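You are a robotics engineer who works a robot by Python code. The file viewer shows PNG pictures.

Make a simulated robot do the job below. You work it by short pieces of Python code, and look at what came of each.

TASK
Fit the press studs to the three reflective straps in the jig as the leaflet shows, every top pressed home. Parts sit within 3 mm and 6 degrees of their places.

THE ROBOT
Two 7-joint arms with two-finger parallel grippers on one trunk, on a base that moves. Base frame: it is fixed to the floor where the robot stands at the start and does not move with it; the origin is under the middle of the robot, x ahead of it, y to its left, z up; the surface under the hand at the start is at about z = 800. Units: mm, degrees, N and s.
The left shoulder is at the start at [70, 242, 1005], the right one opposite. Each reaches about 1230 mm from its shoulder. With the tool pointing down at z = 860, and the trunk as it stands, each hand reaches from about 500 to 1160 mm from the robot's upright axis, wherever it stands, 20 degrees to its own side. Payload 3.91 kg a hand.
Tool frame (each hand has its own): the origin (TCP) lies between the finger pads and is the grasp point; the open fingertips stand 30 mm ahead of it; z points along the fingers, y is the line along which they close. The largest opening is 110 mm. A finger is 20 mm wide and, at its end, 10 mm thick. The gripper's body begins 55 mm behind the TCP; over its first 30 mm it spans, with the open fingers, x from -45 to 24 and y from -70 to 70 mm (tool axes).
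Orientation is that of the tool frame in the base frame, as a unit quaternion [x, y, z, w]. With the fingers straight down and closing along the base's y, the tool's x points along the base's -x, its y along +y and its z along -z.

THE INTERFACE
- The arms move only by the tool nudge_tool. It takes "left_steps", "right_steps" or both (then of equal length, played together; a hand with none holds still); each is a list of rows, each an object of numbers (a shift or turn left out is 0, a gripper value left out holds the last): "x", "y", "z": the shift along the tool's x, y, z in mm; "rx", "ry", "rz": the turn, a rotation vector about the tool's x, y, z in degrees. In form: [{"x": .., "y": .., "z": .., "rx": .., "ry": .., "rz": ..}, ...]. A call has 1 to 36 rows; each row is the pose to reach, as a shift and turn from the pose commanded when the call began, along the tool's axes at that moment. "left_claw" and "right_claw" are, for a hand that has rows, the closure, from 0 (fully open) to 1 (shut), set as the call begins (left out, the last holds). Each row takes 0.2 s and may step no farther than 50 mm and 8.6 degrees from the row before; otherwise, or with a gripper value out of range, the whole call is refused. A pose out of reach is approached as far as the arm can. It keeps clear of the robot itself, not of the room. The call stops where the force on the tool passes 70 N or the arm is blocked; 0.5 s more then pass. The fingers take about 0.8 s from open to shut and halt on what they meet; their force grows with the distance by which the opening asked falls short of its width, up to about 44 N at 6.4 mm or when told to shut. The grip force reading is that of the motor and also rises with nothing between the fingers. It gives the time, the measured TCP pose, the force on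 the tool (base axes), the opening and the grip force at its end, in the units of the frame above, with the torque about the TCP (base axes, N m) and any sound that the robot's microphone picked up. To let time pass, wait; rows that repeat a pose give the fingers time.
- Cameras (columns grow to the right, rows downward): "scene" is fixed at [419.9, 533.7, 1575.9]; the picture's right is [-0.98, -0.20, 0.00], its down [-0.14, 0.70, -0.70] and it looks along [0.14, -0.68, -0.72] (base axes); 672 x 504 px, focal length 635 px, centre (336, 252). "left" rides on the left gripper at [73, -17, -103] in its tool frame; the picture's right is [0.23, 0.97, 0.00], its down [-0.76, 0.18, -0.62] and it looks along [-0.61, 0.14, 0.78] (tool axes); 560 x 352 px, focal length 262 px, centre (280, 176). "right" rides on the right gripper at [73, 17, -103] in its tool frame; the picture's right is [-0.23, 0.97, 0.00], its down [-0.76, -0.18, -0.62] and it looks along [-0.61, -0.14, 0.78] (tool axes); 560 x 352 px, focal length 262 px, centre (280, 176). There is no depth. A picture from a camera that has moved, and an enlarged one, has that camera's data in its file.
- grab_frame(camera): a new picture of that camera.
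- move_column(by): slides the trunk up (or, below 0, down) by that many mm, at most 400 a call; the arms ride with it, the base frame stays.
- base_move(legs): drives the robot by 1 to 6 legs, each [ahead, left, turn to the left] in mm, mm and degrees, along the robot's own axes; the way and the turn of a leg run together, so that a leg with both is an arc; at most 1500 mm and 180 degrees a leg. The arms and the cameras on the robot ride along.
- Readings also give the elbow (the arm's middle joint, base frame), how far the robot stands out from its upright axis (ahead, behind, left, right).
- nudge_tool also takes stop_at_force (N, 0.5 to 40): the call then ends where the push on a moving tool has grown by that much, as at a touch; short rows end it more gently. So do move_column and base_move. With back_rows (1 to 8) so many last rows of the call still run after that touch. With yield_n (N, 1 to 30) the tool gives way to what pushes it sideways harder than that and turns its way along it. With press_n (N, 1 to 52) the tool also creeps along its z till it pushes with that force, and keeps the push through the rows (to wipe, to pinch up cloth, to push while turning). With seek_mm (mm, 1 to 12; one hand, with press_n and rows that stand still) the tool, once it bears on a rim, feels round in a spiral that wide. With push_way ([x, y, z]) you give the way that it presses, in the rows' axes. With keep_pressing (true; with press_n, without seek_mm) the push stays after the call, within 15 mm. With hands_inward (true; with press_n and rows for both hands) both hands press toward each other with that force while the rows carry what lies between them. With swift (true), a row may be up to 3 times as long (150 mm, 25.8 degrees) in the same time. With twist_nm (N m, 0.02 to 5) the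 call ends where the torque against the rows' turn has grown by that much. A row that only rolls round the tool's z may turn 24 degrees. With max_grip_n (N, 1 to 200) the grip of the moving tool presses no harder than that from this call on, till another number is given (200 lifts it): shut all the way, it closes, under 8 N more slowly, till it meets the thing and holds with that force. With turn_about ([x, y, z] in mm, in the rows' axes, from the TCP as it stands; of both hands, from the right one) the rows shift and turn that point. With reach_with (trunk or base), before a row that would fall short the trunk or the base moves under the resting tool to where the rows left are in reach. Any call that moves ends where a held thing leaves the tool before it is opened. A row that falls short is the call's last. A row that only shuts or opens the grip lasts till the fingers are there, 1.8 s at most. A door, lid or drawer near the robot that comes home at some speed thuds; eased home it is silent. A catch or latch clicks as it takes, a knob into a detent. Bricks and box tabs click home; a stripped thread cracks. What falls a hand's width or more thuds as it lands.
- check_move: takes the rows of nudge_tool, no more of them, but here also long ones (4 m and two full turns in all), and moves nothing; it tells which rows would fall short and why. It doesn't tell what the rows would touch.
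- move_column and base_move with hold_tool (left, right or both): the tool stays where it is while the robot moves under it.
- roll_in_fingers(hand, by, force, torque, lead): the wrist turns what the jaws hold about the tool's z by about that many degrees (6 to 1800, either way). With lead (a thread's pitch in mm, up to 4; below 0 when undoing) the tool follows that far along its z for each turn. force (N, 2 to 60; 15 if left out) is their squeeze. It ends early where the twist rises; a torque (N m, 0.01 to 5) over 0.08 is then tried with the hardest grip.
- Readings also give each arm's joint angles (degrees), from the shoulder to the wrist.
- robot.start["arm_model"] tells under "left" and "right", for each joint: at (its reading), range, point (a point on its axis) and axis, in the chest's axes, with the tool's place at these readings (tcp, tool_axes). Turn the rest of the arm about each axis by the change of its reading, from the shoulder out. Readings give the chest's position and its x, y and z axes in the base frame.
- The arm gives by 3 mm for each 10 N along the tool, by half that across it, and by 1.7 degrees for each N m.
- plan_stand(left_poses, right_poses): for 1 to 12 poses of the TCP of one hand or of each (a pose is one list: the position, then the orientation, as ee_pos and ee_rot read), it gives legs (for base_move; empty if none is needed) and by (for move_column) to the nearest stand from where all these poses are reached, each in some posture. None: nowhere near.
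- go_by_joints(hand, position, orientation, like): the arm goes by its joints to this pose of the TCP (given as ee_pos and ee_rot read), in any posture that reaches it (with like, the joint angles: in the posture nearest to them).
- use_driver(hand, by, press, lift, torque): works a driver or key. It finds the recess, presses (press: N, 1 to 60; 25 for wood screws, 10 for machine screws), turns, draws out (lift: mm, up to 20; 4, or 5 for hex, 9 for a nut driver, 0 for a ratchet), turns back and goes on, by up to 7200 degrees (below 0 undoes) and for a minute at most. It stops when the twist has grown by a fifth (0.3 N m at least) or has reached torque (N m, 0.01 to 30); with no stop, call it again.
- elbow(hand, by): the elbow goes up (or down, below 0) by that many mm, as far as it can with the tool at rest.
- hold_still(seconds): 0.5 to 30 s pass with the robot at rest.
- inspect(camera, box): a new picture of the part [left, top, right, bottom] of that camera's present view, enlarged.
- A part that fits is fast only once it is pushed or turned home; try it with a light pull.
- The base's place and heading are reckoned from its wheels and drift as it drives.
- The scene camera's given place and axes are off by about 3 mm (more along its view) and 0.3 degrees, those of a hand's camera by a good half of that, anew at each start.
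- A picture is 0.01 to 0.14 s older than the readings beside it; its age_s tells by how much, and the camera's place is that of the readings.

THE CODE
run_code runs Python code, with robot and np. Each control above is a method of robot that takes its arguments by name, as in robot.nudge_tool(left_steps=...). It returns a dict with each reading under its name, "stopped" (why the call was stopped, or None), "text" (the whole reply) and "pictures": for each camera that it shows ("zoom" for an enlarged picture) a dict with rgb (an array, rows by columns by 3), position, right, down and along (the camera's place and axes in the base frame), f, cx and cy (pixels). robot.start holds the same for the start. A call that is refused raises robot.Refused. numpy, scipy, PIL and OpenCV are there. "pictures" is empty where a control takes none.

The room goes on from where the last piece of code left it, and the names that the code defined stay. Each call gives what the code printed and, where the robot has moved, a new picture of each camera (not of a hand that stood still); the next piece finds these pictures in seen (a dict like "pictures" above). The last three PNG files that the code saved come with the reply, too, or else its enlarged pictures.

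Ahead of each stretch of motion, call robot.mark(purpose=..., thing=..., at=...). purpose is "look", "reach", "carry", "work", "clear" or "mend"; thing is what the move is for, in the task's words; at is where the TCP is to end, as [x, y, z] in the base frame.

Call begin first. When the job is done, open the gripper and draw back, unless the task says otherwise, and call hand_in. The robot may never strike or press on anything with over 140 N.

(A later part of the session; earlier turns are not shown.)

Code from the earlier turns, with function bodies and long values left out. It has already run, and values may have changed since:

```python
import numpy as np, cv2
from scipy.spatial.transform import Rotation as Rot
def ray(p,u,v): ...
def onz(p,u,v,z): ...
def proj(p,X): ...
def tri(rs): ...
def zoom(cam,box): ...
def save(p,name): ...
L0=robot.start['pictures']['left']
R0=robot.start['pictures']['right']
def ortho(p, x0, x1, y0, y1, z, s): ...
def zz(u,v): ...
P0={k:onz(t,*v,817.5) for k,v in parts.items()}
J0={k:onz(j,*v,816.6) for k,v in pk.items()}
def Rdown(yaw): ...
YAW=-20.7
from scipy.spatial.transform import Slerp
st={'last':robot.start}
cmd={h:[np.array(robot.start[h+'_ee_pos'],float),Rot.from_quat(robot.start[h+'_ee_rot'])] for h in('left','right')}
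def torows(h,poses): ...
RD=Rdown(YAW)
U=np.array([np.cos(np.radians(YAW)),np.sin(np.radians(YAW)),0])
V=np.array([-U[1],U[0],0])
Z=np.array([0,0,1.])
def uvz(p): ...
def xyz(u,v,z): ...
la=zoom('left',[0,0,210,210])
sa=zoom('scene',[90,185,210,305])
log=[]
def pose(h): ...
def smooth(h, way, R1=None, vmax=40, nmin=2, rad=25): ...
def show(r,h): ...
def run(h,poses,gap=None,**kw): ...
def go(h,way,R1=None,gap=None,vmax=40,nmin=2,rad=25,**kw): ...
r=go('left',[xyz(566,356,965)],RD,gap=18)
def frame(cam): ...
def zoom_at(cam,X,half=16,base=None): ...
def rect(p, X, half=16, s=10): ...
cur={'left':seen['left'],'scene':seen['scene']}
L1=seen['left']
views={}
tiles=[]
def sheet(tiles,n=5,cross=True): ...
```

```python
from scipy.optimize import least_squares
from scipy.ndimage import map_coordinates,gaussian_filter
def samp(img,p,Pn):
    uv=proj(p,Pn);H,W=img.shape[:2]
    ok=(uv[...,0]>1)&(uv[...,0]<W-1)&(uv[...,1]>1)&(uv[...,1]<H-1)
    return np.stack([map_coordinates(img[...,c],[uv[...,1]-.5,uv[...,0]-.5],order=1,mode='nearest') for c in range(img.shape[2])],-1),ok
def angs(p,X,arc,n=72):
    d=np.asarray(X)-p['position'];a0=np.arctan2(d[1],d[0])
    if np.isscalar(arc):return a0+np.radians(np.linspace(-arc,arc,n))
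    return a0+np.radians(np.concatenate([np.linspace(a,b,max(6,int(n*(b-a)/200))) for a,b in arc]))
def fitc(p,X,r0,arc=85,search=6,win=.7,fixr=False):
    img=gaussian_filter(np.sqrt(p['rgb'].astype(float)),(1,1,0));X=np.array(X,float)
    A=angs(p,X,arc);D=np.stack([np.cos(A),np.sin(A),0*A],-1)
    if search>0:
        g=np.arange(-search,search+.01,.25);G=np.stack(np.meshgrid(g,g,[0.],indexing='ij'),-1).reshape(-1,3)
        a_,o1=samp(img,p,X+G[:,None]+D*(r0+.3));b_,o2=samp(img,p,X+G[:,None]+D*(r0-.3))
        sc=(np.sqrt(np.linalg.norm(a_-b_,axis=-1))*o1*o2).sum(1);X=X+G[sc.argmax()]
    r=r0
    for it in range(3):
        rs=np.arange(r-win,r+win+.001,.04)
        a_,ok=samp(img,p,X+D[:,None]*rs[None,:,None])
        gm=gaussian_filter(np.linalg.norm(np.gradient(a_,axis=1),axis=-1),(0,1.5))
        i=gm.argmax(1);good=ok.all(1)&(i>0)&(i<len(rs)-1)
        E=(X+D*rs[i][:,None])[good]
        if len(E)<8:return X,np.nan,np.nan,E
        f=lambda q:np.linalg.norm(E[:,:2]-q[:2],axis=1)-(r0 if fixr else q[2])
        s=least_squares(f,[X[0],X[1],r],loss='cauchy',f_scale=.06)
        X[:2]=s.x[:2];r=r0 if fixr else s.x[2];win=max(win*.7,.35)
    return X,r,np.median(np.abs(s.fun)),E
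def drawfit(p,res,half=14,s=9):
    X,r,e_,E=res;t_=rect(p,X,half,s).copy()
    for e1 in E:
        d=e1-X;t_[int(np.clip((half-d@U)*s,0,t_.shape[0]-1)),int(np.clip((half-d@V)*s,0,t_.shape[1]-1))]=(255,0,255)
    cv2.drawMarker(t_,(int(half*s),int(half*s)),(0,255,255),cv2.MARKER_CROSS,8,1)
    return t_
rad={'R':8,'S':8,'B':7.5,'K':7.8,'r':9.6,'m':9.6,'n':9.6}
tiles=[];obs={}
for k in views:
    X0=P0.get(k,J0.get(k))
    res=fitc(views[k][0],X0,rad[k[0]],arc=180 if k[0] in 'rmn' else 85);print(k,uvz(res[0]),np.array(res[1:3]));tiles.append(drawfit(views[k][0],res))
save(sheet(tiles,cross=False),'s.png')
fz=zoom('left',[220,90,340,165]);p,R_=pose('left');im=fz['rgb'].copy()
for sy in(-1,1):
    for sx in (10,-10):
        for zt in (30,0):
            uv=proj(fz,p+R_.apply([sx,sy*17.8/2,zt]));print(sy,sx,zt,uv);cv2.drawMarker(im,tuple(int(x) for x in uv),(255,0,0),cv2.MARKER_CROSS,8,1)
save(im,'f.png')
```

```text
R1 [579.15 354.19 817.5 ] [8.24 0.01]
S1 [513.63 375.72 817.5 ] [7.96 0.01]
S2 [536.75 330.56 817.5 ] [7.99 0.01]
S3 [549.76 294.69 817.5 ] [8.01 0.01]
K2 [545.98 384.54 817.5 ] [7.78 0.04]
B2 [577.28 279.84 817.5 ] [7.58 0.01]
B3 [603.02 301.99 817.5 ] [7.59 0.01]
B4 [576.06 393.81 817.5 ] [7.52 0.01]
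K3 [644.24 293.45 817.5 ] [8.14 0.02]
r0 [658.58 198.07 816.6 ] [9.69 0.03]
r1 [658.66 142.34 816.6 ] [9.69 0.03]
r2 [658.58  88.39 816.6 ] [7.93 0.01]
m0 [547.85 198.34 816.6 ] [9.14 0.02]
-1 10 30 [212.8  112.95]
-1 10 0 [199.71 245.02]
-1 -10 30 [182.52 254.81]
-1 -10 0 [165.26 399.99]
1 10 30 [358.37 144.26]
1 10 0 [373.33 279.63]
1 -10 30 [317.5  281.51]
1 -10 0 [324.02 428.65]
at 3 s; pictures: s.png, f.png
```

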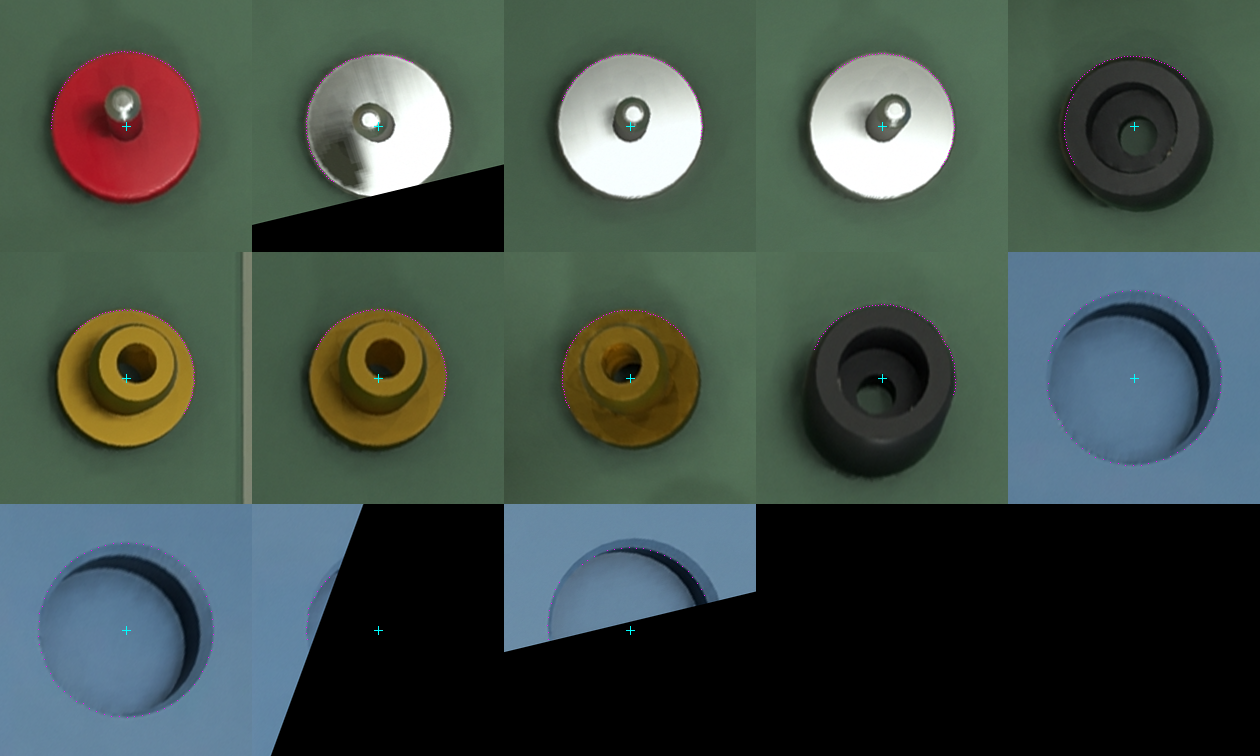

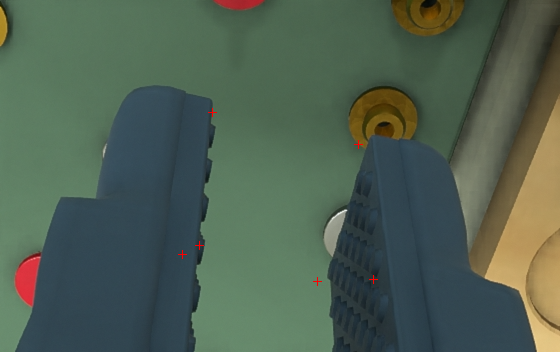

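```python
def aim(h,target,R1=None):
    # command that brings the measured pose to the target
    p,R_=pose(h);R1=RD if R1 is None else R1
    return np.asarray(target,float)+(cmd[h][0]-p), R1*R_.inv()*cmd[h][1]
def goto(h,way,R1=None,**kw):
    p,R_=pose(h);off=cmd[h][0]-p;R1=RD if R1 is None else R1
    r=go(h,[np.asarray(w,float)+off for w in way],R1*R_.inv()*cmd[h][1],**kw)
    if h in r['pictures']:cur[h]=r['pictures'][h]
    return r
r=goto('left',[xyz(581,354,872)],gap=14)
print(r['pictures'].keys())
cur['left']=frame('left')
tiles=[]
for k in ('R1','S2','S3','K2','B2','B3','B4','K3','r0','r1'):
    X0=P0.get(k,J0.get(k))
    p=zoom_at('left',X0-np.array([0,0,5 if k in P0 else 0]));views[k].append(p);tiles.append(rect(p,X0,16,8))
save(sheet(tiles),'s.png')
```

```text
t=4.0 left uvz=[581.29 351.46 873.2 ] rot_err=[ 0.13  0.09 -0.03] F=[-0.1, 0.8, 0.9] gap=14.0 grip=0.1 stopped=None []
dict_keys([])
at 4 s; pictures: scene, left, s.png
```

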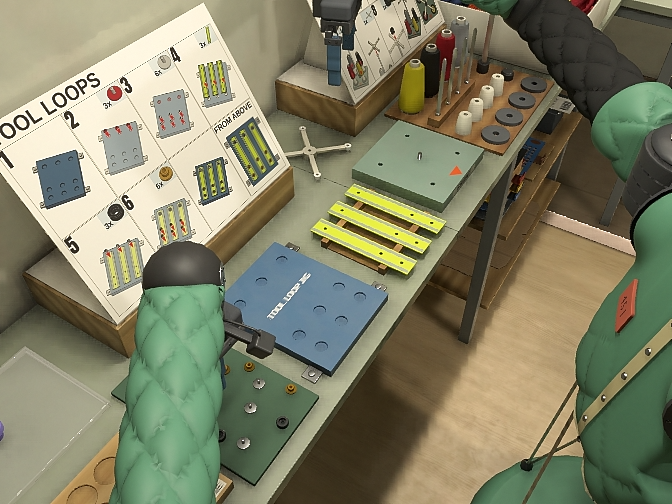

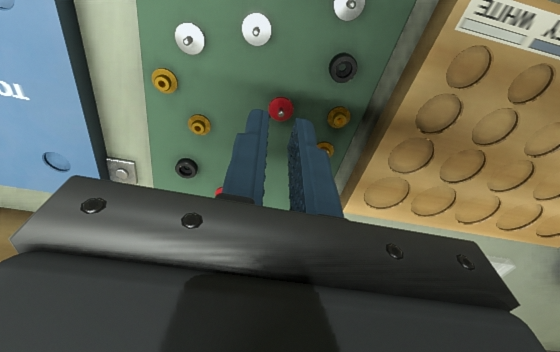

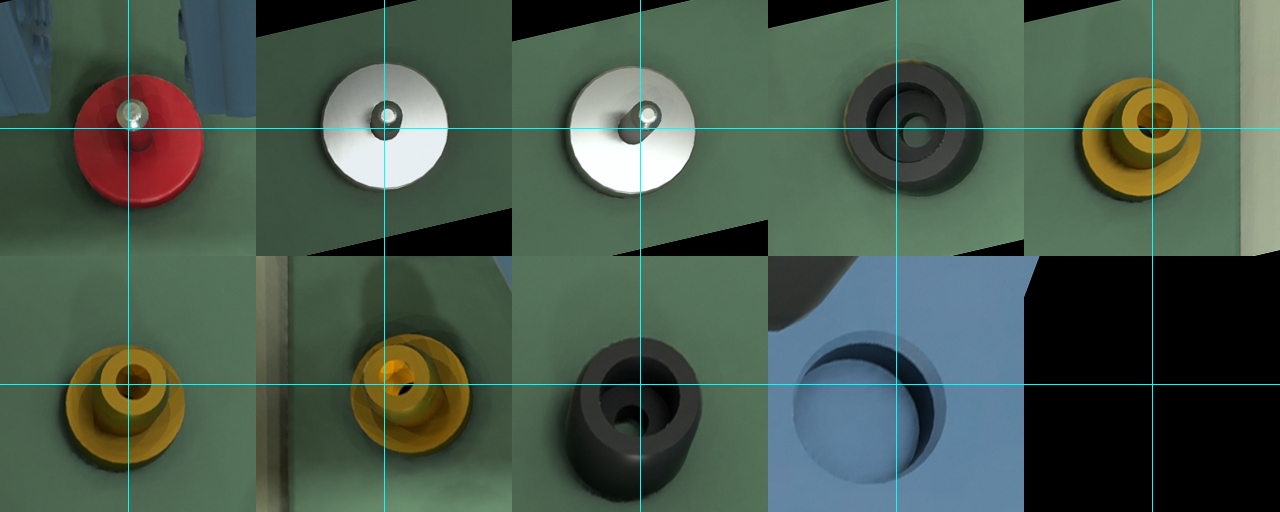

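```python
g=robot.grab_frame(camera='left');print(g['text'])
def multi(k,X0,r0,arc=85):
    rs=[];rr=[];ds=[]
    for p in views[k]:
        res=fitc(p,X0,r0,arc=arc);o=p['position'];d=res[0]-o;rs.append((o,d/np.linalg.norm(d)));rr.append(res[1]);ds.append(o[2]-X0[2])
    X,e_=tri(rs)
    return X,np.array(e_),np.array([r_*(p['position'][2]-X[2])/d for r_,d,p in zip(rr,ds,views[k])])
for k in ('R1','S2','S3','K2','B2','B3','B4','K3','r0'):
    X0=P0.get(k,J0.get(k))
    X,e_,rr=multi(k,X0,rad[k[0]],180 if k[0] in 'rmn' else 85);print(k,uvz(X),e_,rr)
for p in (views['R1'][0],views['R1'][1]):
    print(p['position'])
p,R_=pose('left');print(R_.inv().apply(cur['left']['position']-p))
print(uvz(cmd['left'][0]))
```

```text
taken
R1 [577.69 353.11 823.44] [0.98 0.98] [8.05 7.76]
S2 [536.66 330.46 825.11] [1.31 1.31] [7.75 7.43]
S3 [547.35 297.92 832.1 ] [1. 1.] [7.54 7.12]
K2 [548.47 385.37 811.46] [1.21 1.21] [7.97 7.77]
B2 [575.35 282.17 824.81] [0.73 0.73] [7.36 7.08]
B3 [599.56 303.4  825.44] [0.13 0.13] [7.35 7.07]
B4 [579.41 394.57 810.85] [1.26 1.26] [7.72 7.77]
K3 [640.73 294.69 823.34] [0.09 0.09] [7.95 7.65]
r0 [657.42 200.13 819.26] [0.79 0.79] [9.59 9.47]
[ 582.2  146.4 1067.6]
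[596.2 133.5 977.4]
[  71.    -15.71 -104.06]
[580.89 351.45 873.5 ]
at 4 s; pictures: none, as the robot has not moved
```

```python
def camR(p): return Rot.from_matrix(np.stack([p['right'],p['down'],p['along']],1))
def rel(p,r,h):
    R_=Rot.from_quat(r[h+'_ee_rot']);return R_.inv().apply(p['position']-np.array(r[h+'_ee_pos'])),(R_.inv()*camR(p))
nomL=Rot.from_matrix(np.array([[0.23,0.97,0],[-0.76,0.18,-0.62],[-0.61,0.14,0.78]]).T)
for p,r in [(L0,robot.start),(L1,log[0][1]),(views['R1'][0],log[0][1]),(views['r1'][0],log[0][1]),(views['R1'][1],log[1][1]),(seen['left'],log[1][1]),(frame('left'),log[1][1])]:
    a_,b_=rel(p,r,'left');print(p['position'],a_,(b_*nomL.inv()).as_rotvec(degrees=True),p['age_s'])
print(log[1][1]['text'])
rr=frame('right');print(rr['position'],R0['position'],(camR(rr)*camR(R0).inv()).as_rotvec(degrees=True))
print(repr(rr['right'].tolist()),log[1][1]['left_ee_rot'])
```

```text
[ 708.1  157.8 1222.5] [  72.17  -17.24 -103.69] [-0.16  0.05  0.1 ] 0.042
[ 582.2  146.4 1067.6] [  72.91  -15.41 -104.39] [-0.03  0.27  0.15] 0.045
[ 582.2  146.4 1067.6] [  72.91  -15.41 -104.39] [-0.03  0.27  0.15] 0.045
[ 582.2  146.4 1067.6] [  72.91  -15.41 -104.39] [-0.03  0.27  0.15] 0.045
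[596.2 133.5 977.4] [  71.    -15.71 -104.06] [-0.11 -0.07  0.14] 0.016
[596.2 133.5 977.4] [  71.    -15.71 -104.06] [-0.11 -0.07  0.14] 0.016
[596.2 133.5 977.4] [  71.    -15.71 -104.06] [-0.11 -0.07  0.14] 0.016
time_s: 4.0
left_ee_pos: [668.0, 123.3, 873.2]
left_ee_rot: [0.18, 0.984, 0.001, -0.001]
left_wrist_force: [-0.1, 0.8, 0.9]
left_ft_torque: [0.03, 0.0, -0.02]
left_finger_gap: 14.0
left_grasp_force: 0.1
left_joint angles: [96.4, 44.2, -90.4, 117.4, 95.5, -91.3, 52.4]
left_elbow: [482.3, 592.2, 1053.2]
right_ee_pos: [603.7, -428.1, 1053.1]
right_ee_rot: [0.0, 1.0, 0.002, -0.001]
right_wrist_force: [0.7, 0.6, 0.5]
right_ft_torque: [0.0, -0.01, -0.01]
right_finger_gap: 110.0
right_grasp_force: 0.1
right_joint angles: [90.8, 71.0, -61.8, 117.3, -75.9, 115.1, -130.5]
right_elbow: [278.3, -744.0, 1027.9]
left joints allow a turn about the tool's z of: [220.0, -120.0]
trunk travel left (down, up): [-450.0, 490.0]
robot x, y, heading: [0.2, 2.4, 0.1]
stands out: [722.0, 270.0, 670.0, 837.0]
chest position: [8.6, -2.7, 1006.5]
chest axes: [[1.0, 0.0001, -0.0084], [-0.0001, 1.0, 0.0018], [0.0084, -0.0018, 1.0]]
[ 531.8 -412.5 1155.1] [ 531.9 -412.1 1154.8] [0.05 0.04 0.01]
[0.2281, 0.9737, -0.0002] [0.18, 0.984, 0.001, -0.001]
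at 4 s; pictures: none, as the robot has not moved
```

```python
r=robot.hold_still(seconds=0.5);st['last']=r;show(r,'left')
p=frame('left');a_,b_=rel(p,r,'left');print(p['position'],a_,(b_*nomL.inv()).as_rotvec(degrees=True),p['age_s'])
p2=frame('right');print(rel(p2,r,'right')[0],p2['position'],r['right_ee_pos'],r['chest position'])
q_=zoom_at('left',xyz(583,354,807),base=p)
for pp in (views['R1'][1],q_):
    res=fitc(pp,xyz(583,354,807),8.58);print(uvz(res[0]),res[1],uvz(res[0]-pp['position']))
```

```text
t=4.5 left uvz=[580.88 351.41 872.9 ] rot_err=[ 0.13  0.09 -0.03] F=[-0.9, 0.4, -0.7] gap=14.0 grip=0.2 stopped=None []
[595.8 133.7 977.1] [  71.04  -15.62 -104.06] [-0.09 -0.08  0.14] 0.024
[  72.1    15.91 -101.79] [ 532.  -412.6 1155. ] [603.9, -428.1, 1053.0] [8.7, -2.7, 1006.5]
[585.52 354.1  807.  ] 8.589487942763991 [  75.     18.47 -170.4 ]
[585.55 354.14 807.  ] 8.592193785696951 [  75.47   18.47 -170.1 ]
at 4 s; pictures: scene, 063_zoom.png
```

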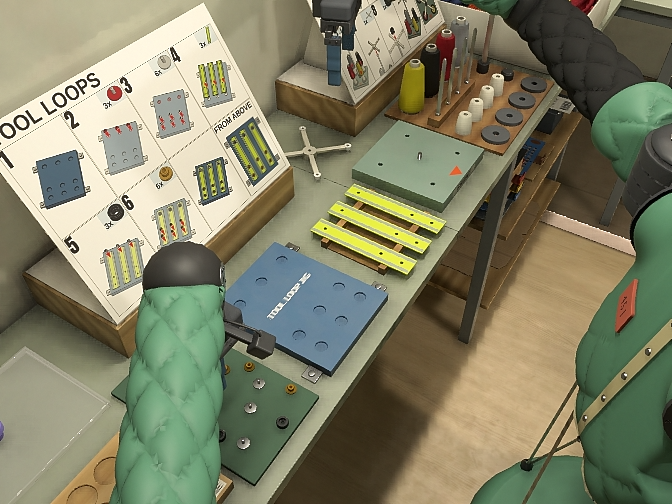

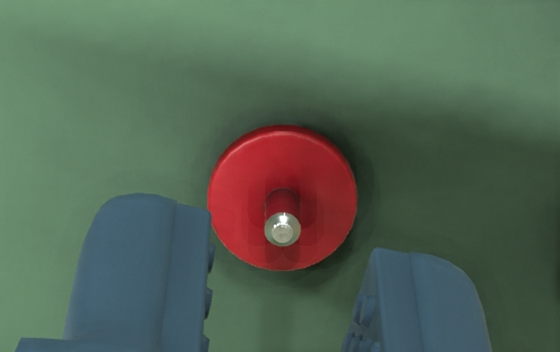

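```python
OFF={'left':np.array([71.2,-15.95,-104.3]),'right':np.array([72.1,15.9,-101.8])}
RCT={'left':Rot.from_rotvec([-0.1,0.08,0.13],degrees=True)*nomL,'right':rel(p2,r,'right')[1]}
def tcp_from(p,h):
    R_=camR(p)*RCT[h].inv();return p['position']-R_.apply(OFF[h]),R_
cur['left']=frame('left')
X=fitc(q_,xyz(585.5,354,807),8.59)[0]
o,d=ray(q_,282.5,230);tt=((X-o)[:2]@d[:2])/(d[:2]@d[:2]);print('post top',uvz(o+d*tt))
T,R_=tcp_from(q_,'left');print(uvz(T))
tgt=X+5*U+30*Z
c0=cmd['left'][0];dl=tgt-T;print(uvz(dl))
poses=smooth('left',[c0+dl*[1,1,.4],c0+dl+3*Z],rad=8)
poses+=[(c0+dl+(3-i*.8)*Z,cmd['left'][1]) for i in range(1,10)]
robot.mark(purpose='reach',thing='red cap',at=[float(x) for x in tgt])
r=run('left',poses,gap=10,stop_at_force=3)
print(r['text'][:300])
cur['left']=frame('left');T,R_=tcp_from(cur['left'],'left');print(uvz(T))
q2=zoom_at('left',X)
```

```text
post top [585.56 354.09 814.06]
[581.34 351.71 872.86]
[  9.21   2.43 -35.86]
t=6.8 left uvz=[589.42 354.85 840.2 ] rot_err=[ 0.13  0.09 -0.03] F=[1.6, -0.4, 0.1] gap=9.4 grip=0.1 stopped=stopped in row 4 (left hand): the force on the tool changed by as much as was asked; the commanded pose now lies on the row's line, as far along as the tool got []
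time_s: 6.8
left_ee_pos: [676.8, 123.6, 840.2]
left_ee_rot: [0.18, 0.984, 0.001, -0.001]
left_wrist_force: [1.6, -0.4, 0.1]
left_ft_torque: [0.01, 0.02, -0.01]
left_finger_gap: 9.4
left_grasp_force: 0.1
left_joint angles: [94.0, 43.8, -91.4, 116.6, 92.8, -89.8, 51.9]
left_elbow: [484.6, 591.9, 1036.
[586.73 353.49 841.33]
at 7 s; pictures: scene, left, 068_zoom.png
```

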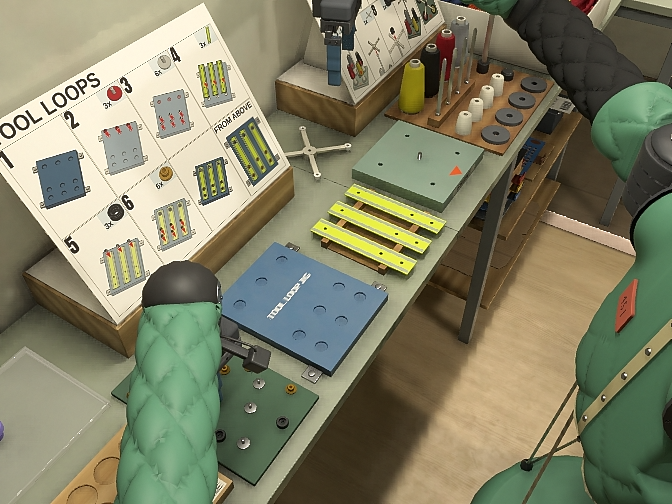

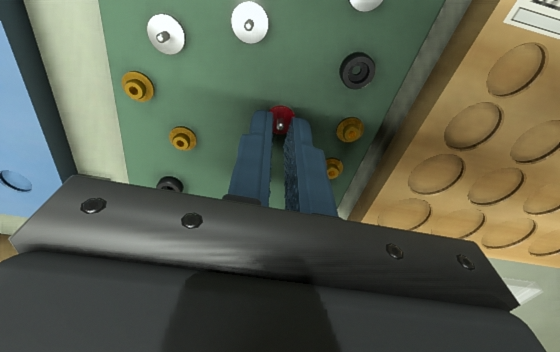

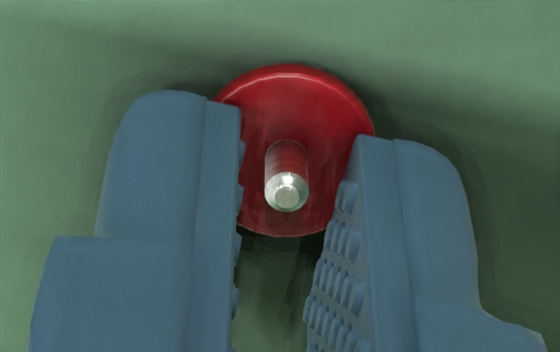

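```python
from scipy.sparse import lil_matrix
LM={k:np.array(v) for k,v in {**P0,**J0}.items()}
for k in P0: LM[k]=xyz(uvz(P0[k])[0]+1.5,uvz(P0[k])[1]-.5,{'R':807,'S':807,'B':806.5,'K':811}[k[0]])
for k in J0: LM[k]=xyz(uvz(J0[k])[0]-3,uvz(J0[k])[1]+1.5,814)
typ={k:('P' if k in J0 else k[0]) for k in LM}
RAD={'R':8.58,'S':8.33,'B':7.9,'K':8.0,'P':9.8};ZT={'R':807,'S':807,'B':806.5,'K':811,'P':814}
VW=[]
def getobs(p,k,X0,search=5):
    ty=typ[k];res=fitc(p,X0,RAD[ty],arc=180 if ty=='P' else 88,search=search,win=.5 if ty=='P' else .7)
    X,r_,e_,E=res
    ok=np.isfinite(r_) and e_<.06 and len(E)>50 and abs(r_-RAD[ty])<.3
    d=camR(p).inv().apply(X-p['position']);n=np.linalg.norm(d)
    return ok,(d/n,r_/n),res
def addview(h,pics,reading=None,search=5):
    v={'h':h,'obs':{},'rd':reading};tiles=[]
    for k,p in pics.items():
        ok,ob,res=getobs(p,k,LM[k],search);v['p0']=p['position'].copy();v['R0']=camR(p)
        if ok:v['obs'][k]=ob
        t_=drawfit(p,res,13,7);cv2.putText(t_,k+('' if ok else ' BAD'),(3,14),0,.5,(255,255,0));tiles.append(t_)
    v['x']=np.zeros(6);VW.append(v);return v,tiles
def BA(verbose=True):
    ks=sorted({k for v in VW for k in v['obs']});ts=sorted({typ[k] for k in ks});hs=sorted({v['h'] for v in VW})
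    nv=len(VW);i_l=6*nv;i_t=i_l+2*len(ks);i_b=i_t+2*len(ts)
    x0=np.r_[np.concatenate([v['x'] for v in VW]),np.concatenate([LM[k][:2] for k in ks]),np.array([[ZT[t],RAD[t]] for t in ts]).ravel(),np.zeros(3*len(hs))]
    ob=[(i,ks.index(k),ts.index(typ[k]),*o) for i,v in enumerate(VW) for k,o in v['obs'].items()]
    iv,ik,it=[np.array([o[j] for o in ob]) for j in range(3)];D=np.array([o[3] for o in ob]);Ar=np.array([o[4] for o in ob])
    P_=np.array([v['p0'] for v in VW]);R0_=Rot.concatenate([v['R0'] for v in VW]);ih=np.array([hs.index(v['h']) for v in VW])
    rd=np.array([v['rd'] if v['rd'] is not None else v['p0'] for v in VW])
    def f(x):
        xv=x[:i_l].reshape(-1,6);l=x[i_l:i_t].reshape(-1,2);t_=x[i_t:i_b].reshape(-1,2);b=x[i_b:].reshape(-1,3)
        Rv=Rot.from_rotvec(xv[:,3:],degrees=True)*R0_;o=(P_+xv[:,:3])[iv];d=Rv[iv].apply(D)
        s=(t_[it,0]-o[:,2])/d[:,2];e1=(o+d*s[:,None])[:,:2]-l[ik];e2=s*Ar-t_[it,1]
        return np.r_[(e1/.08).ravel(),e2/.05,(xv[:,:3]/1.2).ravel(),((P_+xv[:,:3]-rd)/1.0).ravel(),((xv[:,3:]-b[ih])/.15).ravel(),b.ravel()/.2]
    s=least_squares(f,x0,loss='soft_l1',f_scale=2,x_scale='jac',max_nfev=40);x=s.x
    for i,v in enumerate(VW):v['x']=x[6*i:6*i+6]
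    for j,t in enumerate(ts):ZT[t],RAD[t]=x[i_t+2*j:i_t+2*j+2]
    for j,k in enumerate(ks):LM[k]=np.r_[x[i_l+2*j:i_l+2*j+2],ZT[typ[k]]]
    if verbose:
        print('rms',np.sqrt(np.mean(s.fun[:2*len(ob)]**2))*.08,np.sqrt(np.mean(s.fun[2*len(ob):3*len(ob)]**2))*.05,'bias',x[i_b:],{t:(round(ZT[t],2),round(RAD[t],2)) for t in ts})
    return s
def vtcp(v):
    R_=Rot.from_rotvec(v['x'][3:],degrees=True)*v['R0']*RCT[v['h']].inv();return v['p0']+v['x'][:3]-R_.apply(OFF[v['h']]),R_
def rdcam(r,h): return np.array(r[h+'_ee_pos'])+Rot.from_quat(r[h+'_ee_rot']).apply(OFF[h])
v,t1=addview('left',{k:views[k][0] for k in views if k not in('r2','m0')},rdcam(log[0][1],'left'))
v,t2=addview('left',{k:views[k][1] for k in views if len(views[k])>1 and k!='r1'},rdcam(log[1][1],'left'))
v,t3=addview('left',{k:zoom_at('left',LM[k]) for k in('S2','S3','B2','B3','B4','K2','r0')},rdcam(log[2][1],'left'))
save(sheet(t1+t2+t3,7,False),'s.png')
s=BA()
for v in VW:print(v['x'],uvz(vtcp(v)[0]),(vtcp(v)[1]*RD.inv()).as_rotvec(degrees=True))
for k in LM:print(k,uvz(LM[k]))
```

```text
rms 0.016856975730494505 0.07294315342820239 bias [ 0.12  0.06 -0.  ] {'B': (np.float64(809.12), np.float64(7.82)), 'K': (np.float64(816.41), np.float64(7.83)), 'P': (np.float64(813.73), np.float64(9.79)), 'R': (np.float64(810.15), np.float64(8.46)), 'S': (np.float64(809.62), np.float64(8.22))}
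[ 1.14 -1.15 -0.21  0.08 -0.01  0.02] [565.48 358.44 963.12] [-0.07 -0.01  0.42]
[-0.55  0.45  0.56  0.15  0.16 -0.04] [580.73 352.03 873.47] [ 0.24  0.11 -0.08]
[ 2.06 -0.16 -0.9   0.2   0.07  0.01] [588.46 354.38 840.31] [ 0.13  0.13 -0.11]
R1 [583.01 354.22 810.15]
R2 [670.66 325.02 807.  ]
R3 [693.86 371.47 807.  ]
S1 [515.65 376.42 809.62]
S2 [539.48 329.89 809.62]
S3 [552.9  292.92 809.62]
S4 [639.71 395.54 807.  ]
S5 [632.27 340.84 807.  ]
S6 [705.55 306.42 807.  ]
K1 [490.62 325.27 811.  ]
K2 [547.48 384.36 816.41]
K3 [645.32 293.31 816.41]
B1 [510.97 276.97 806.5 ]
B2 [581.41 277.54 809.12]
B3 [607.98 300.42 809.12]
B4 [580.2  395.19 809.12]
B5 [609.6  393.27 806.5 ]
B6 [689.46 400.03 806.5 ]
r0 [661.63 196.42 813.73]
r1 [661.68 140.22 813.73]
r2 [660.26  85.38 814.  ]
m0 [549.67 196.01 814.  ]
m1 [550.04 140.35 814.  ]
m2 [549.77  84.57 814.  ]
n0 [510.36 196.1  814.  ]
n1 [510.77 140.44 814.  ]
n2 [511.03  84.37 814.  ]
at 7 s; pictures: s.png
```

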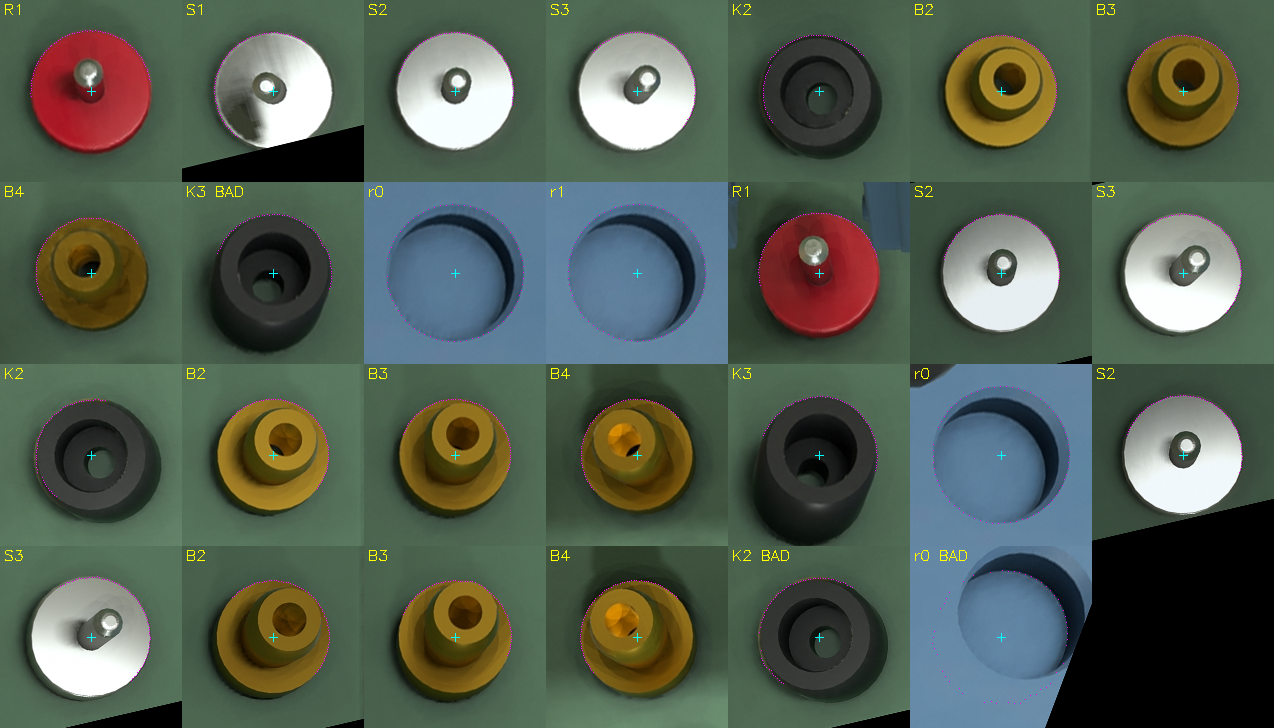

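```python
def hold(h,gap,n=1,**kw): return run(h,[(cmd[h][0].copy(),cmd[h][1])]*n,gap,**kw)
def settle_cmd(h,r): pass
cmd['left'][1]=RD
r=hold('left',0,max_grip_n=20)
T=vtcp(VW[-1])[0]
tgt=xyz(661.6+5.4,84.5,858)
robot.mark(purpose='carry',thing='red cap',at=[float(x) for x in xyz(667,84.5,843)])
c0=cmd['left'][0];off=c0-T;print(uvz(off))
r=go('left',[c0+38*Z,tgt+20*Z,tgt],RD,rad=22)
cur['left']=frame('left');T,R_=tcp_from(cur['left'],'left');print(uvz(T))
q2=zoom_at('left',T+R_.apply([8,0,34]),20)
```

```text
t=7.7 left uvz=[589.85 355.12 840.3 ] rot_err=[ 0.25  0.07 -0.15] F=[1.3, -0.6, 1.2] gap=2.4 grip=44.3 stopped=None []
[ 0.96  0.47 -0.11]
t=10.5 left uvz=[665.22  83.53 858.  ] rot_err=[ 0.27  0.18 -0.15] F=[-1.1, 0.8, -0.3] gap=2.8 grip=23.5 stopped=None []
[663.86  83.17 858.33]
at 11 s; pictures: scene, left, 080_zoom.png
```

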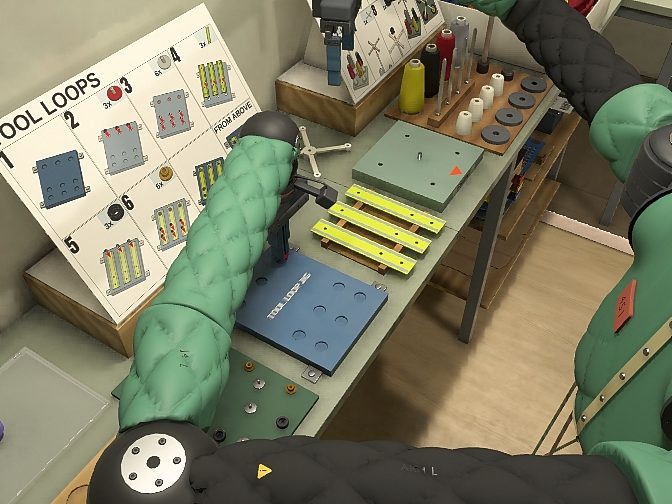

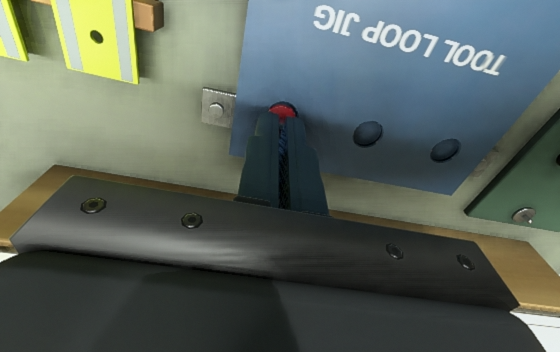

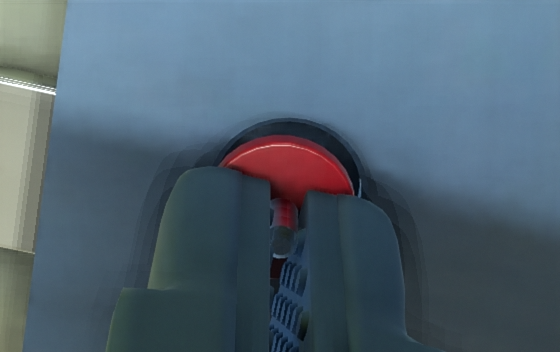

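```python
pics={k:zoom_at('left',LM[k]) for k in('r1','r0')}
v,t1=addview('left',pics,rdcam(st['last'],'left'))
s=BA();T,R_=vtcp(v);print(v['x'],uvz(T))
def corr(p,v):
    # the picture with the fitted camera pose
    q=dict(p);dR=Rot.from_rotvec(v['x'][3:],degrees=True);q['position']=p['position']+v['x'][:3]
    for k in('right','down','along'):q[k]=dR.apply(p[k])
    return q
qc=corr(zoom_at('left',T+R_.apply([10,0,34]),14),v)
res=fitc(qc,LM['r1']-55.9*V,RAD['P'],arc=[(130,230)],search=2,win=.4,fixr=True);print('pocket',uvz(res[0]),res[1:3]);t1.append(drawfit(qc,res,13,7))
res=fitc(qc,T+R_.apply([5.45,0,32.5]),RAD['R'],arc=[(135,225)],search=.5,win=.5,fixr=True);print('disc',R_.inv().apply(res[0]-T),res[1:3]);t1.append(drawfit(qc,res,13,7))
save(cv2.resize(sheet(t1,4,False),None,fx=1.7,fy=1.7),'s.png')
def circ(im,p,X,r_,col,R_=None):
    a=np.linspace(0,2*np.pi,73);c_=np.stack([np.cos(a),np.sin(a),0*a],-1)*r_
    for uv in proj(p,X+c_):
        if 0<=uv[0]<im.shape[1] and 0<=uv[1]<im.shape[0]:im[int(uv[1]),int(uv[0])]=col
im=qc['rgb'].copy();circ(im,qc,T+R_.apply([5.45,0,30]),RAD['R'],(0,255,0));circ(im,qc,T+R_.apply([5.45,0,30]),2.1,(0,255,0));circ(im,qc,T+R_.apply([5.45,0,23]),2.1,(255,255,0))
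save(cv2.resize(im,None,fx=2,fy=2),'f.png')
for k in ('r0','r1'):print(uvz(LM[k]))
```

```text
rms 0.016269288791755116 0.07133699475478615 bias [0.04 0.06 0.07] {'B': (np.float64(810.01), np.float64(7.79)), 'K': (np.float64(817.18), np.float64(7.8)), 'P': (np.float64(815.08), np.float64(9.74)), 'R': (np.float64(811.03), np.float64(8.43)), 'S': (np.float64(810.46), np.float64(8.19))}
[ 0.59 -0.08 -0.51 -0.01  0.11  0.11] [664.22  83.35 857.68]
pocket [663.88  84.82 815.08] (np.float64(9.73683358333607), np.float64(0.0519031082701904))
disc [ 5.65 -0.01 32.5 ] (np.float64(8.429106800164096), np.float64(0.012650949096222774))
[661.29 197.14 815.08]
[661.45 141.15 815.08]
at 11 s; pictures: s.png, f.png
```

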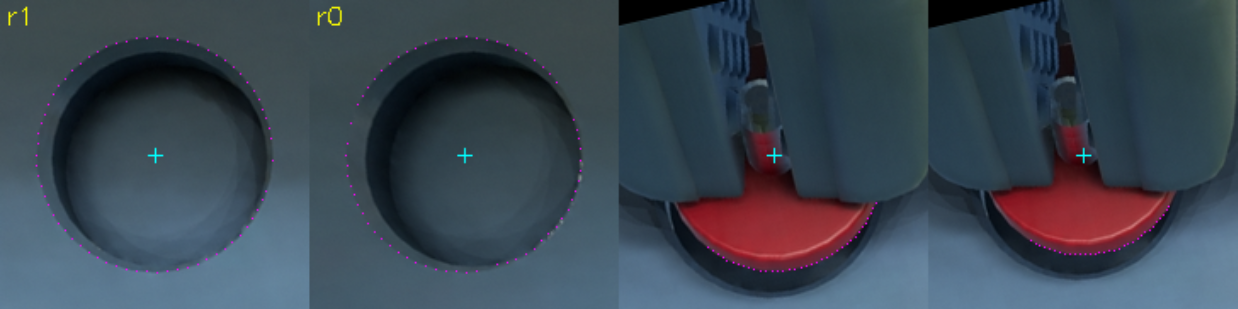

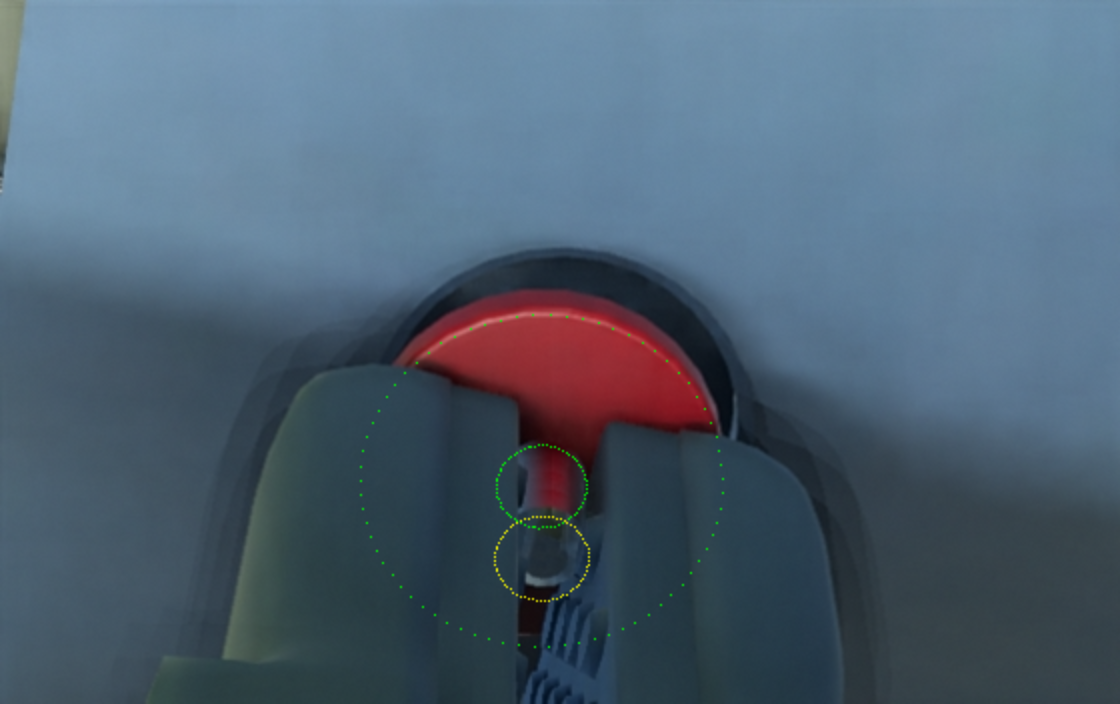

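```python
LM['r2']=xyz(661.7,85.15,ZT['P'])
def locate(h,keys,img=True,search=4,ba=True):
    cur[h]=frame(h)
    v,t1=addview(h,{k:zoom_at(h,LM[k]) for k in keys},rdcam(st['last'],h),search)
    BA(False);T,R_=vtcp(v)
    print('seen',list(v['obs']),'TCP',uvz(T),'rot',(R_*RD.inv()).as_rotvec(degrees=True),'cmd-TCP',uvz(cmd[h][0]-T))
    if img:save(sheet(t1,min(7,len(t1)),False),'s.png')
    return v,T,R_
tgt=LM['r2']+5.55*U+34.3*Z
dl=tgt-T;c0=cmd['left'][0]
r=go('left',[c0+dl*[1,1,.5],c0+dl],rad=3,nmin=3)
v,T,R_=locate('left',['r0','r1']);print(uvz(LM['r1']-(LM['r0']-LM['r1'])+5.55*U-T))
q2=zoom_at('left',T+R_.apply([8,0,34]),14);save(q2,'f.png')
```

```text
t=11.4 left uvz=[667.84  84.52 848.3 ] rot_err=[ 0.27  0.18 -0.15] F=[-0.8, 0.2, -0.8] gap=2.8 grip=23.6 stopped=None []
seen ['r0', 'r1'] TCP [667.34  84.74 848.48] rot [ 0.29  0.21 -0.02] cmd-TCP [2.68 1.56 1.22]
[  0.13   0.25 -33.63]
at 11 s; pictures: scene, left, s.png, f.png
```

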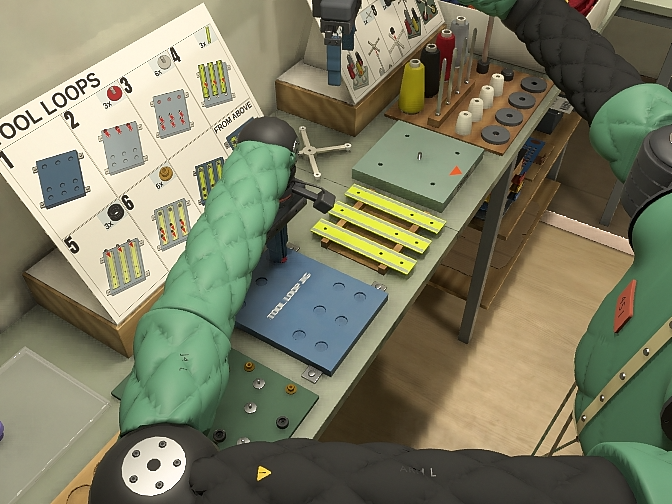

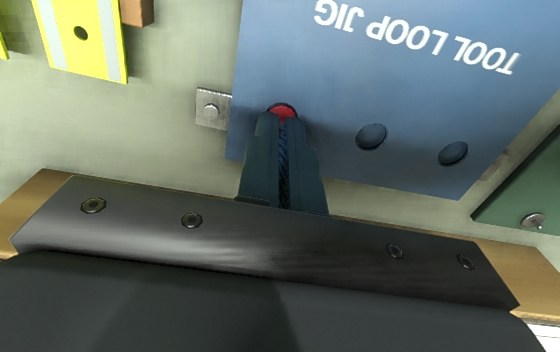

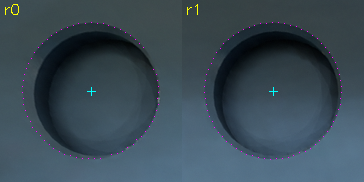

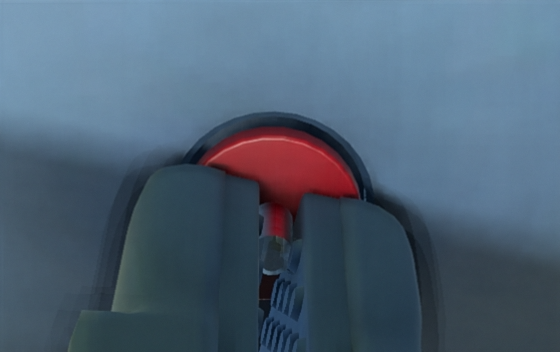

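```python
def touch(h,dl,extra=2.5,slow=2.0,step=.8,force=3.5,gap=None,**kw):
    # shift by dl (sideways part first), the last bit slowly, and on till a touch
    c0,R0_=cmd[h][0].copy(),cmd[h][1];dl=np.asarray(dl,float);poses=[]
    if -dl[2]>slow+1:
        poses=smooth(h,[c0+dl*[1,1,.45],c0+dl+slow*Z],rad=6,nmin=3);z0=slow
    else: z0=-dl[2]
    poses+=[(c0+dl+z*Z,R0_) for z in np.arange(z0-step,-extra-.01,-step)]
    a_={h+'_steps':torows(h,poses)}
    if gap is not None:a_[h+'_claw']=float(np.clip(1-gap/110,0,1))
    r=robot.nudge_tool(**a_,stop_at_force=force,**kw);pz=pose(h)[0][2];st['last']=r;log.append((h,r))
    if r['stopped']: cmd[h]=[np.r_[(c0+dl)[:2],c0[2]+pose(h)[0][2]-pz],R0_]
    else: cmd[h]=[poses[-1][0],R0_]
    show(r,h);return r
r=touch('left',xyz(.13,.25,-3.63))
v,T,R_=locate('left',['r0','r1'],img=False);print(T[2]-30-ZT['P'])
q2=zoom_at('left',T+R_.apply([8,0,34]),14);save(q2,'f.png')
```

```text
t=13.3 left uvz=[667.96  86.17 846.3 ] rot_err=[ 0.25  0.07 -0.15] F=[0.3, 0.0, 0.2] gap=2.8 grip=22.7 stopped=None []
seen ['r0', 'r1'] TCP [667.23  85.03 845.8 ] rot [ 0.17  0.15 -0.06] cmd-TCP [ 2.93  1.52 -1.73]
0.6867140445488076
at 13 s; pictures: scene, left, f.png
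```

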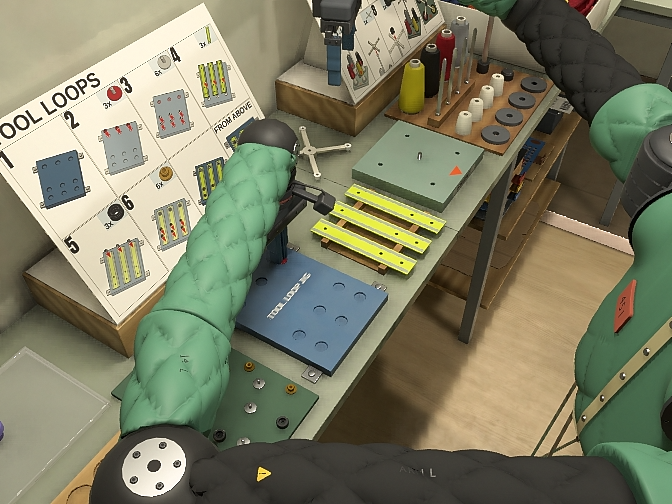

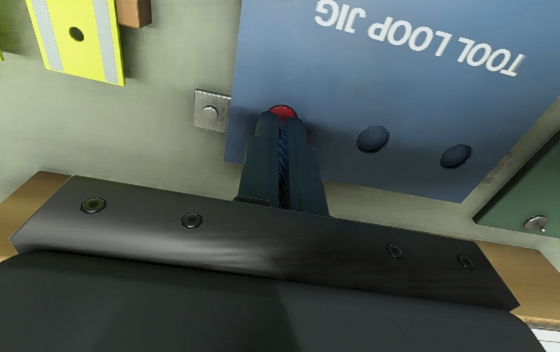

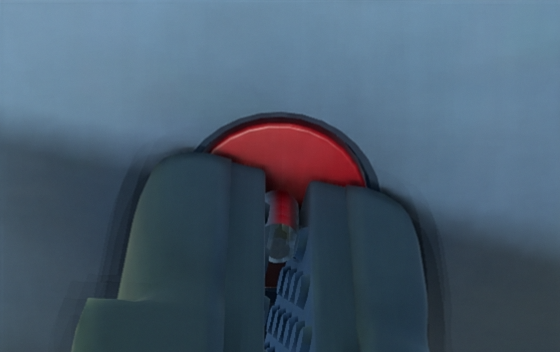

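```python
print(r['text'])
```

```text
time_s: 13.3
left_ee_pos: [655.3, -155.5, 846.3]
left_ee_rot: [0.181, 0.984, 0.002, -0.001]
left_wrist_force: [0.3, 0.0, 0.2]
left_ft_torque: [0.02, -0.02, 0.01]
left_finger_gap: 2.8
left_grasp_force: 22.7
left_joint angles: [94.6, 14.8, -90.8, 103.8, 94.0, -89.4, 68.1]
left_elbow: [598.4, 341.5, 1044.2]
right_ee_pos: [603.9, -428.2, 1053.0]
right_ee_rot: [0.0, 1.0, 0.002, -0.001]
right_wrist_force: [0.4, 0.1, -0.7]
right_ft_torque: [0.0, 0.0, 0.02]
right_finger_gap: 110.0
right_grasp_force: 0.0
right_joint angles: [91.2, 70.6, -61.7, 117.2, -75.6, 115.5, -130.1]
right_elbow: [279.9, -741.8, 1025.3]
left joints allow a turn about the tool's z of: [230.0, -100.0]
trunk travel left (down, up): [-452.0, 488.0]
robot x, y, heading: [0.2, 2.4, 0.1]
stands out: [713.0, 270.0, 406.0, 838.0]
chest position: [8.8, -3.0, 1002.9]
chest axes: [[1.0, 0.0, -0.009], [0.0, 1.0, 0.0039], [0.009, -0.0039, 1.0]]
at 13 s; pictures: none, as the robot has not moved
```

```python
def leave_to(h,tgt,gap,up=28,R1=None,zc=None,thing='',rad=20):
    c0=cmd[h][0].copy();tgt=np.asarray(tgt,float);zc=max(c0[2]+up,tgt[2]+4) if zc is None else zc
    poses=[(c0,cmd[h][1])]+smooth(h,[np.r_[c0[:2],zc],np.r_[tgt[:2],zc],tgt],RD if R1 is None else R1,rad=rad)
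    return run(h,poses,gap)
LM['R2']=xyz(670,325,ZT['R']);LM['R3']=xyz(693,372,ZT['R'])
for k in P0:
    if not any(k in v['obs'] for v in VW):LM[k]=xyz(uvz(P0[k])[0]+.7,uvz(P0[k])[1]-.5,ZT[k[0]])
tgt=LM['R2']+8*U+58*Z
robot.mark(purpose='reach',thing='red cap',at=[float(x) for x in LM['R2']+5.5*U+30*Z])
r=leave_to('left',tgt,10,up=35)
v,T,R_=locate('left',['R2','S4','S5','K3','r0','r1'])
print(uvz(LM['R2']))
```

```text
t=16.6 left uvz=[680.79 322.67 868.6 ] rot_err=[-0.11  0.02 -0.17] F=[-0.8, 0.0, -0.2] gap=9.6 grip=0.1 stopped=None []
seen ['R2', 'S4', 'S5', 'r0'] TCP [679.35 322.25 868.71] rot [-0.09  0.31 -0.01] cmd-TCP [-1.48  2.77  0.32]
[671.09 324.77 810.61]
at 17 s; pictures: scene, left, s.png
```

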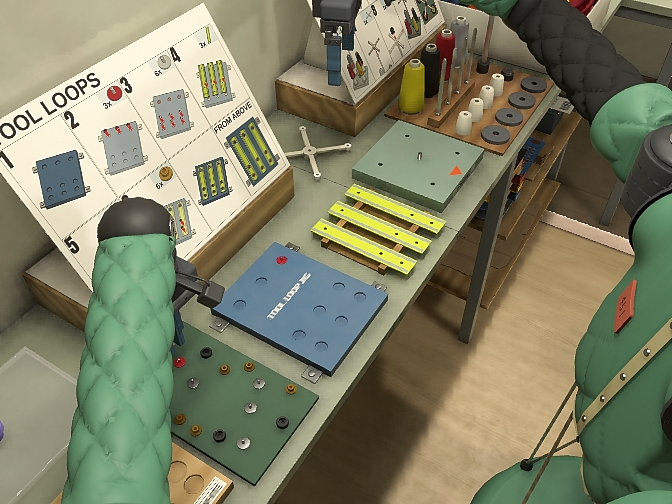

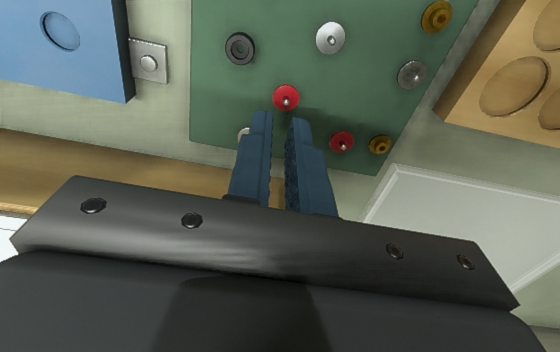

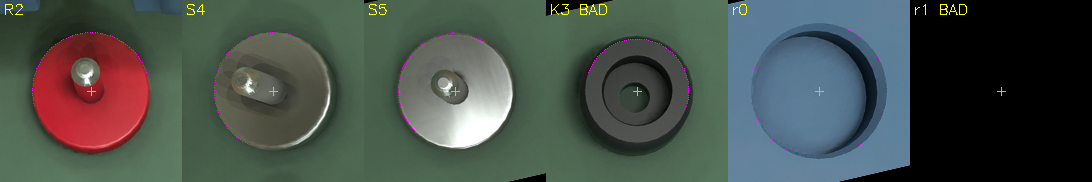

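```python
def more(v,keys,search=4):
    h=v['h'];tiles=[]
    for k in keys:
        p=zoom_at(h,LM[k]);ok,ob,res=getobs(p,k,LM[k]-v['x'][:3],search)
        if ok:v['obs'][k]=ob
        t_=drawfit(p,res,13,7);cv2.putText(t_,k+('' if ok else ' BAD'),(3,14),0,.5,(255,255,0));tiles.append(t_)
    BA(False);return tiles
t1=more(v,['R3','B6','B5']);T,R_=vtcp(v)
bz=zoom('left',[0,130,140,270]);BZ=corr(bz,v)
def pick_post(k,T,xo=5.5):
    dl=LM[k]+xo*U+30*Z-T;print('dl',uvz(dl))
    r=touch('left',dl,extra=3.3)
    cur['left']=frame('left');T,R_=tcp_from(cur['left'],'left')
    q=zoom_at('left',T+R_.apply([6,0,30]),14)
    return q
q1=pick_post('R2',T)
save(q1,'f.png');save(sheet(t1,3,False),'s.png')
```

```text
dl [ -2.64   2.6  -28.43]
t=19.4 left uvz=[675.31 328.41 839.9 ] rot_err=[-0.11  0.02 -0.17] F=[0.4, -0.3, 1.4] gap=9.6 grip=0.1 stopped=stopped in row 9 (left hand): the force on the tool changed by as much as was asked; the commanded pose now lies on the row's line, as far along as the tool got []
at 19 s; pictures: scene, left, f.png, s.png
```

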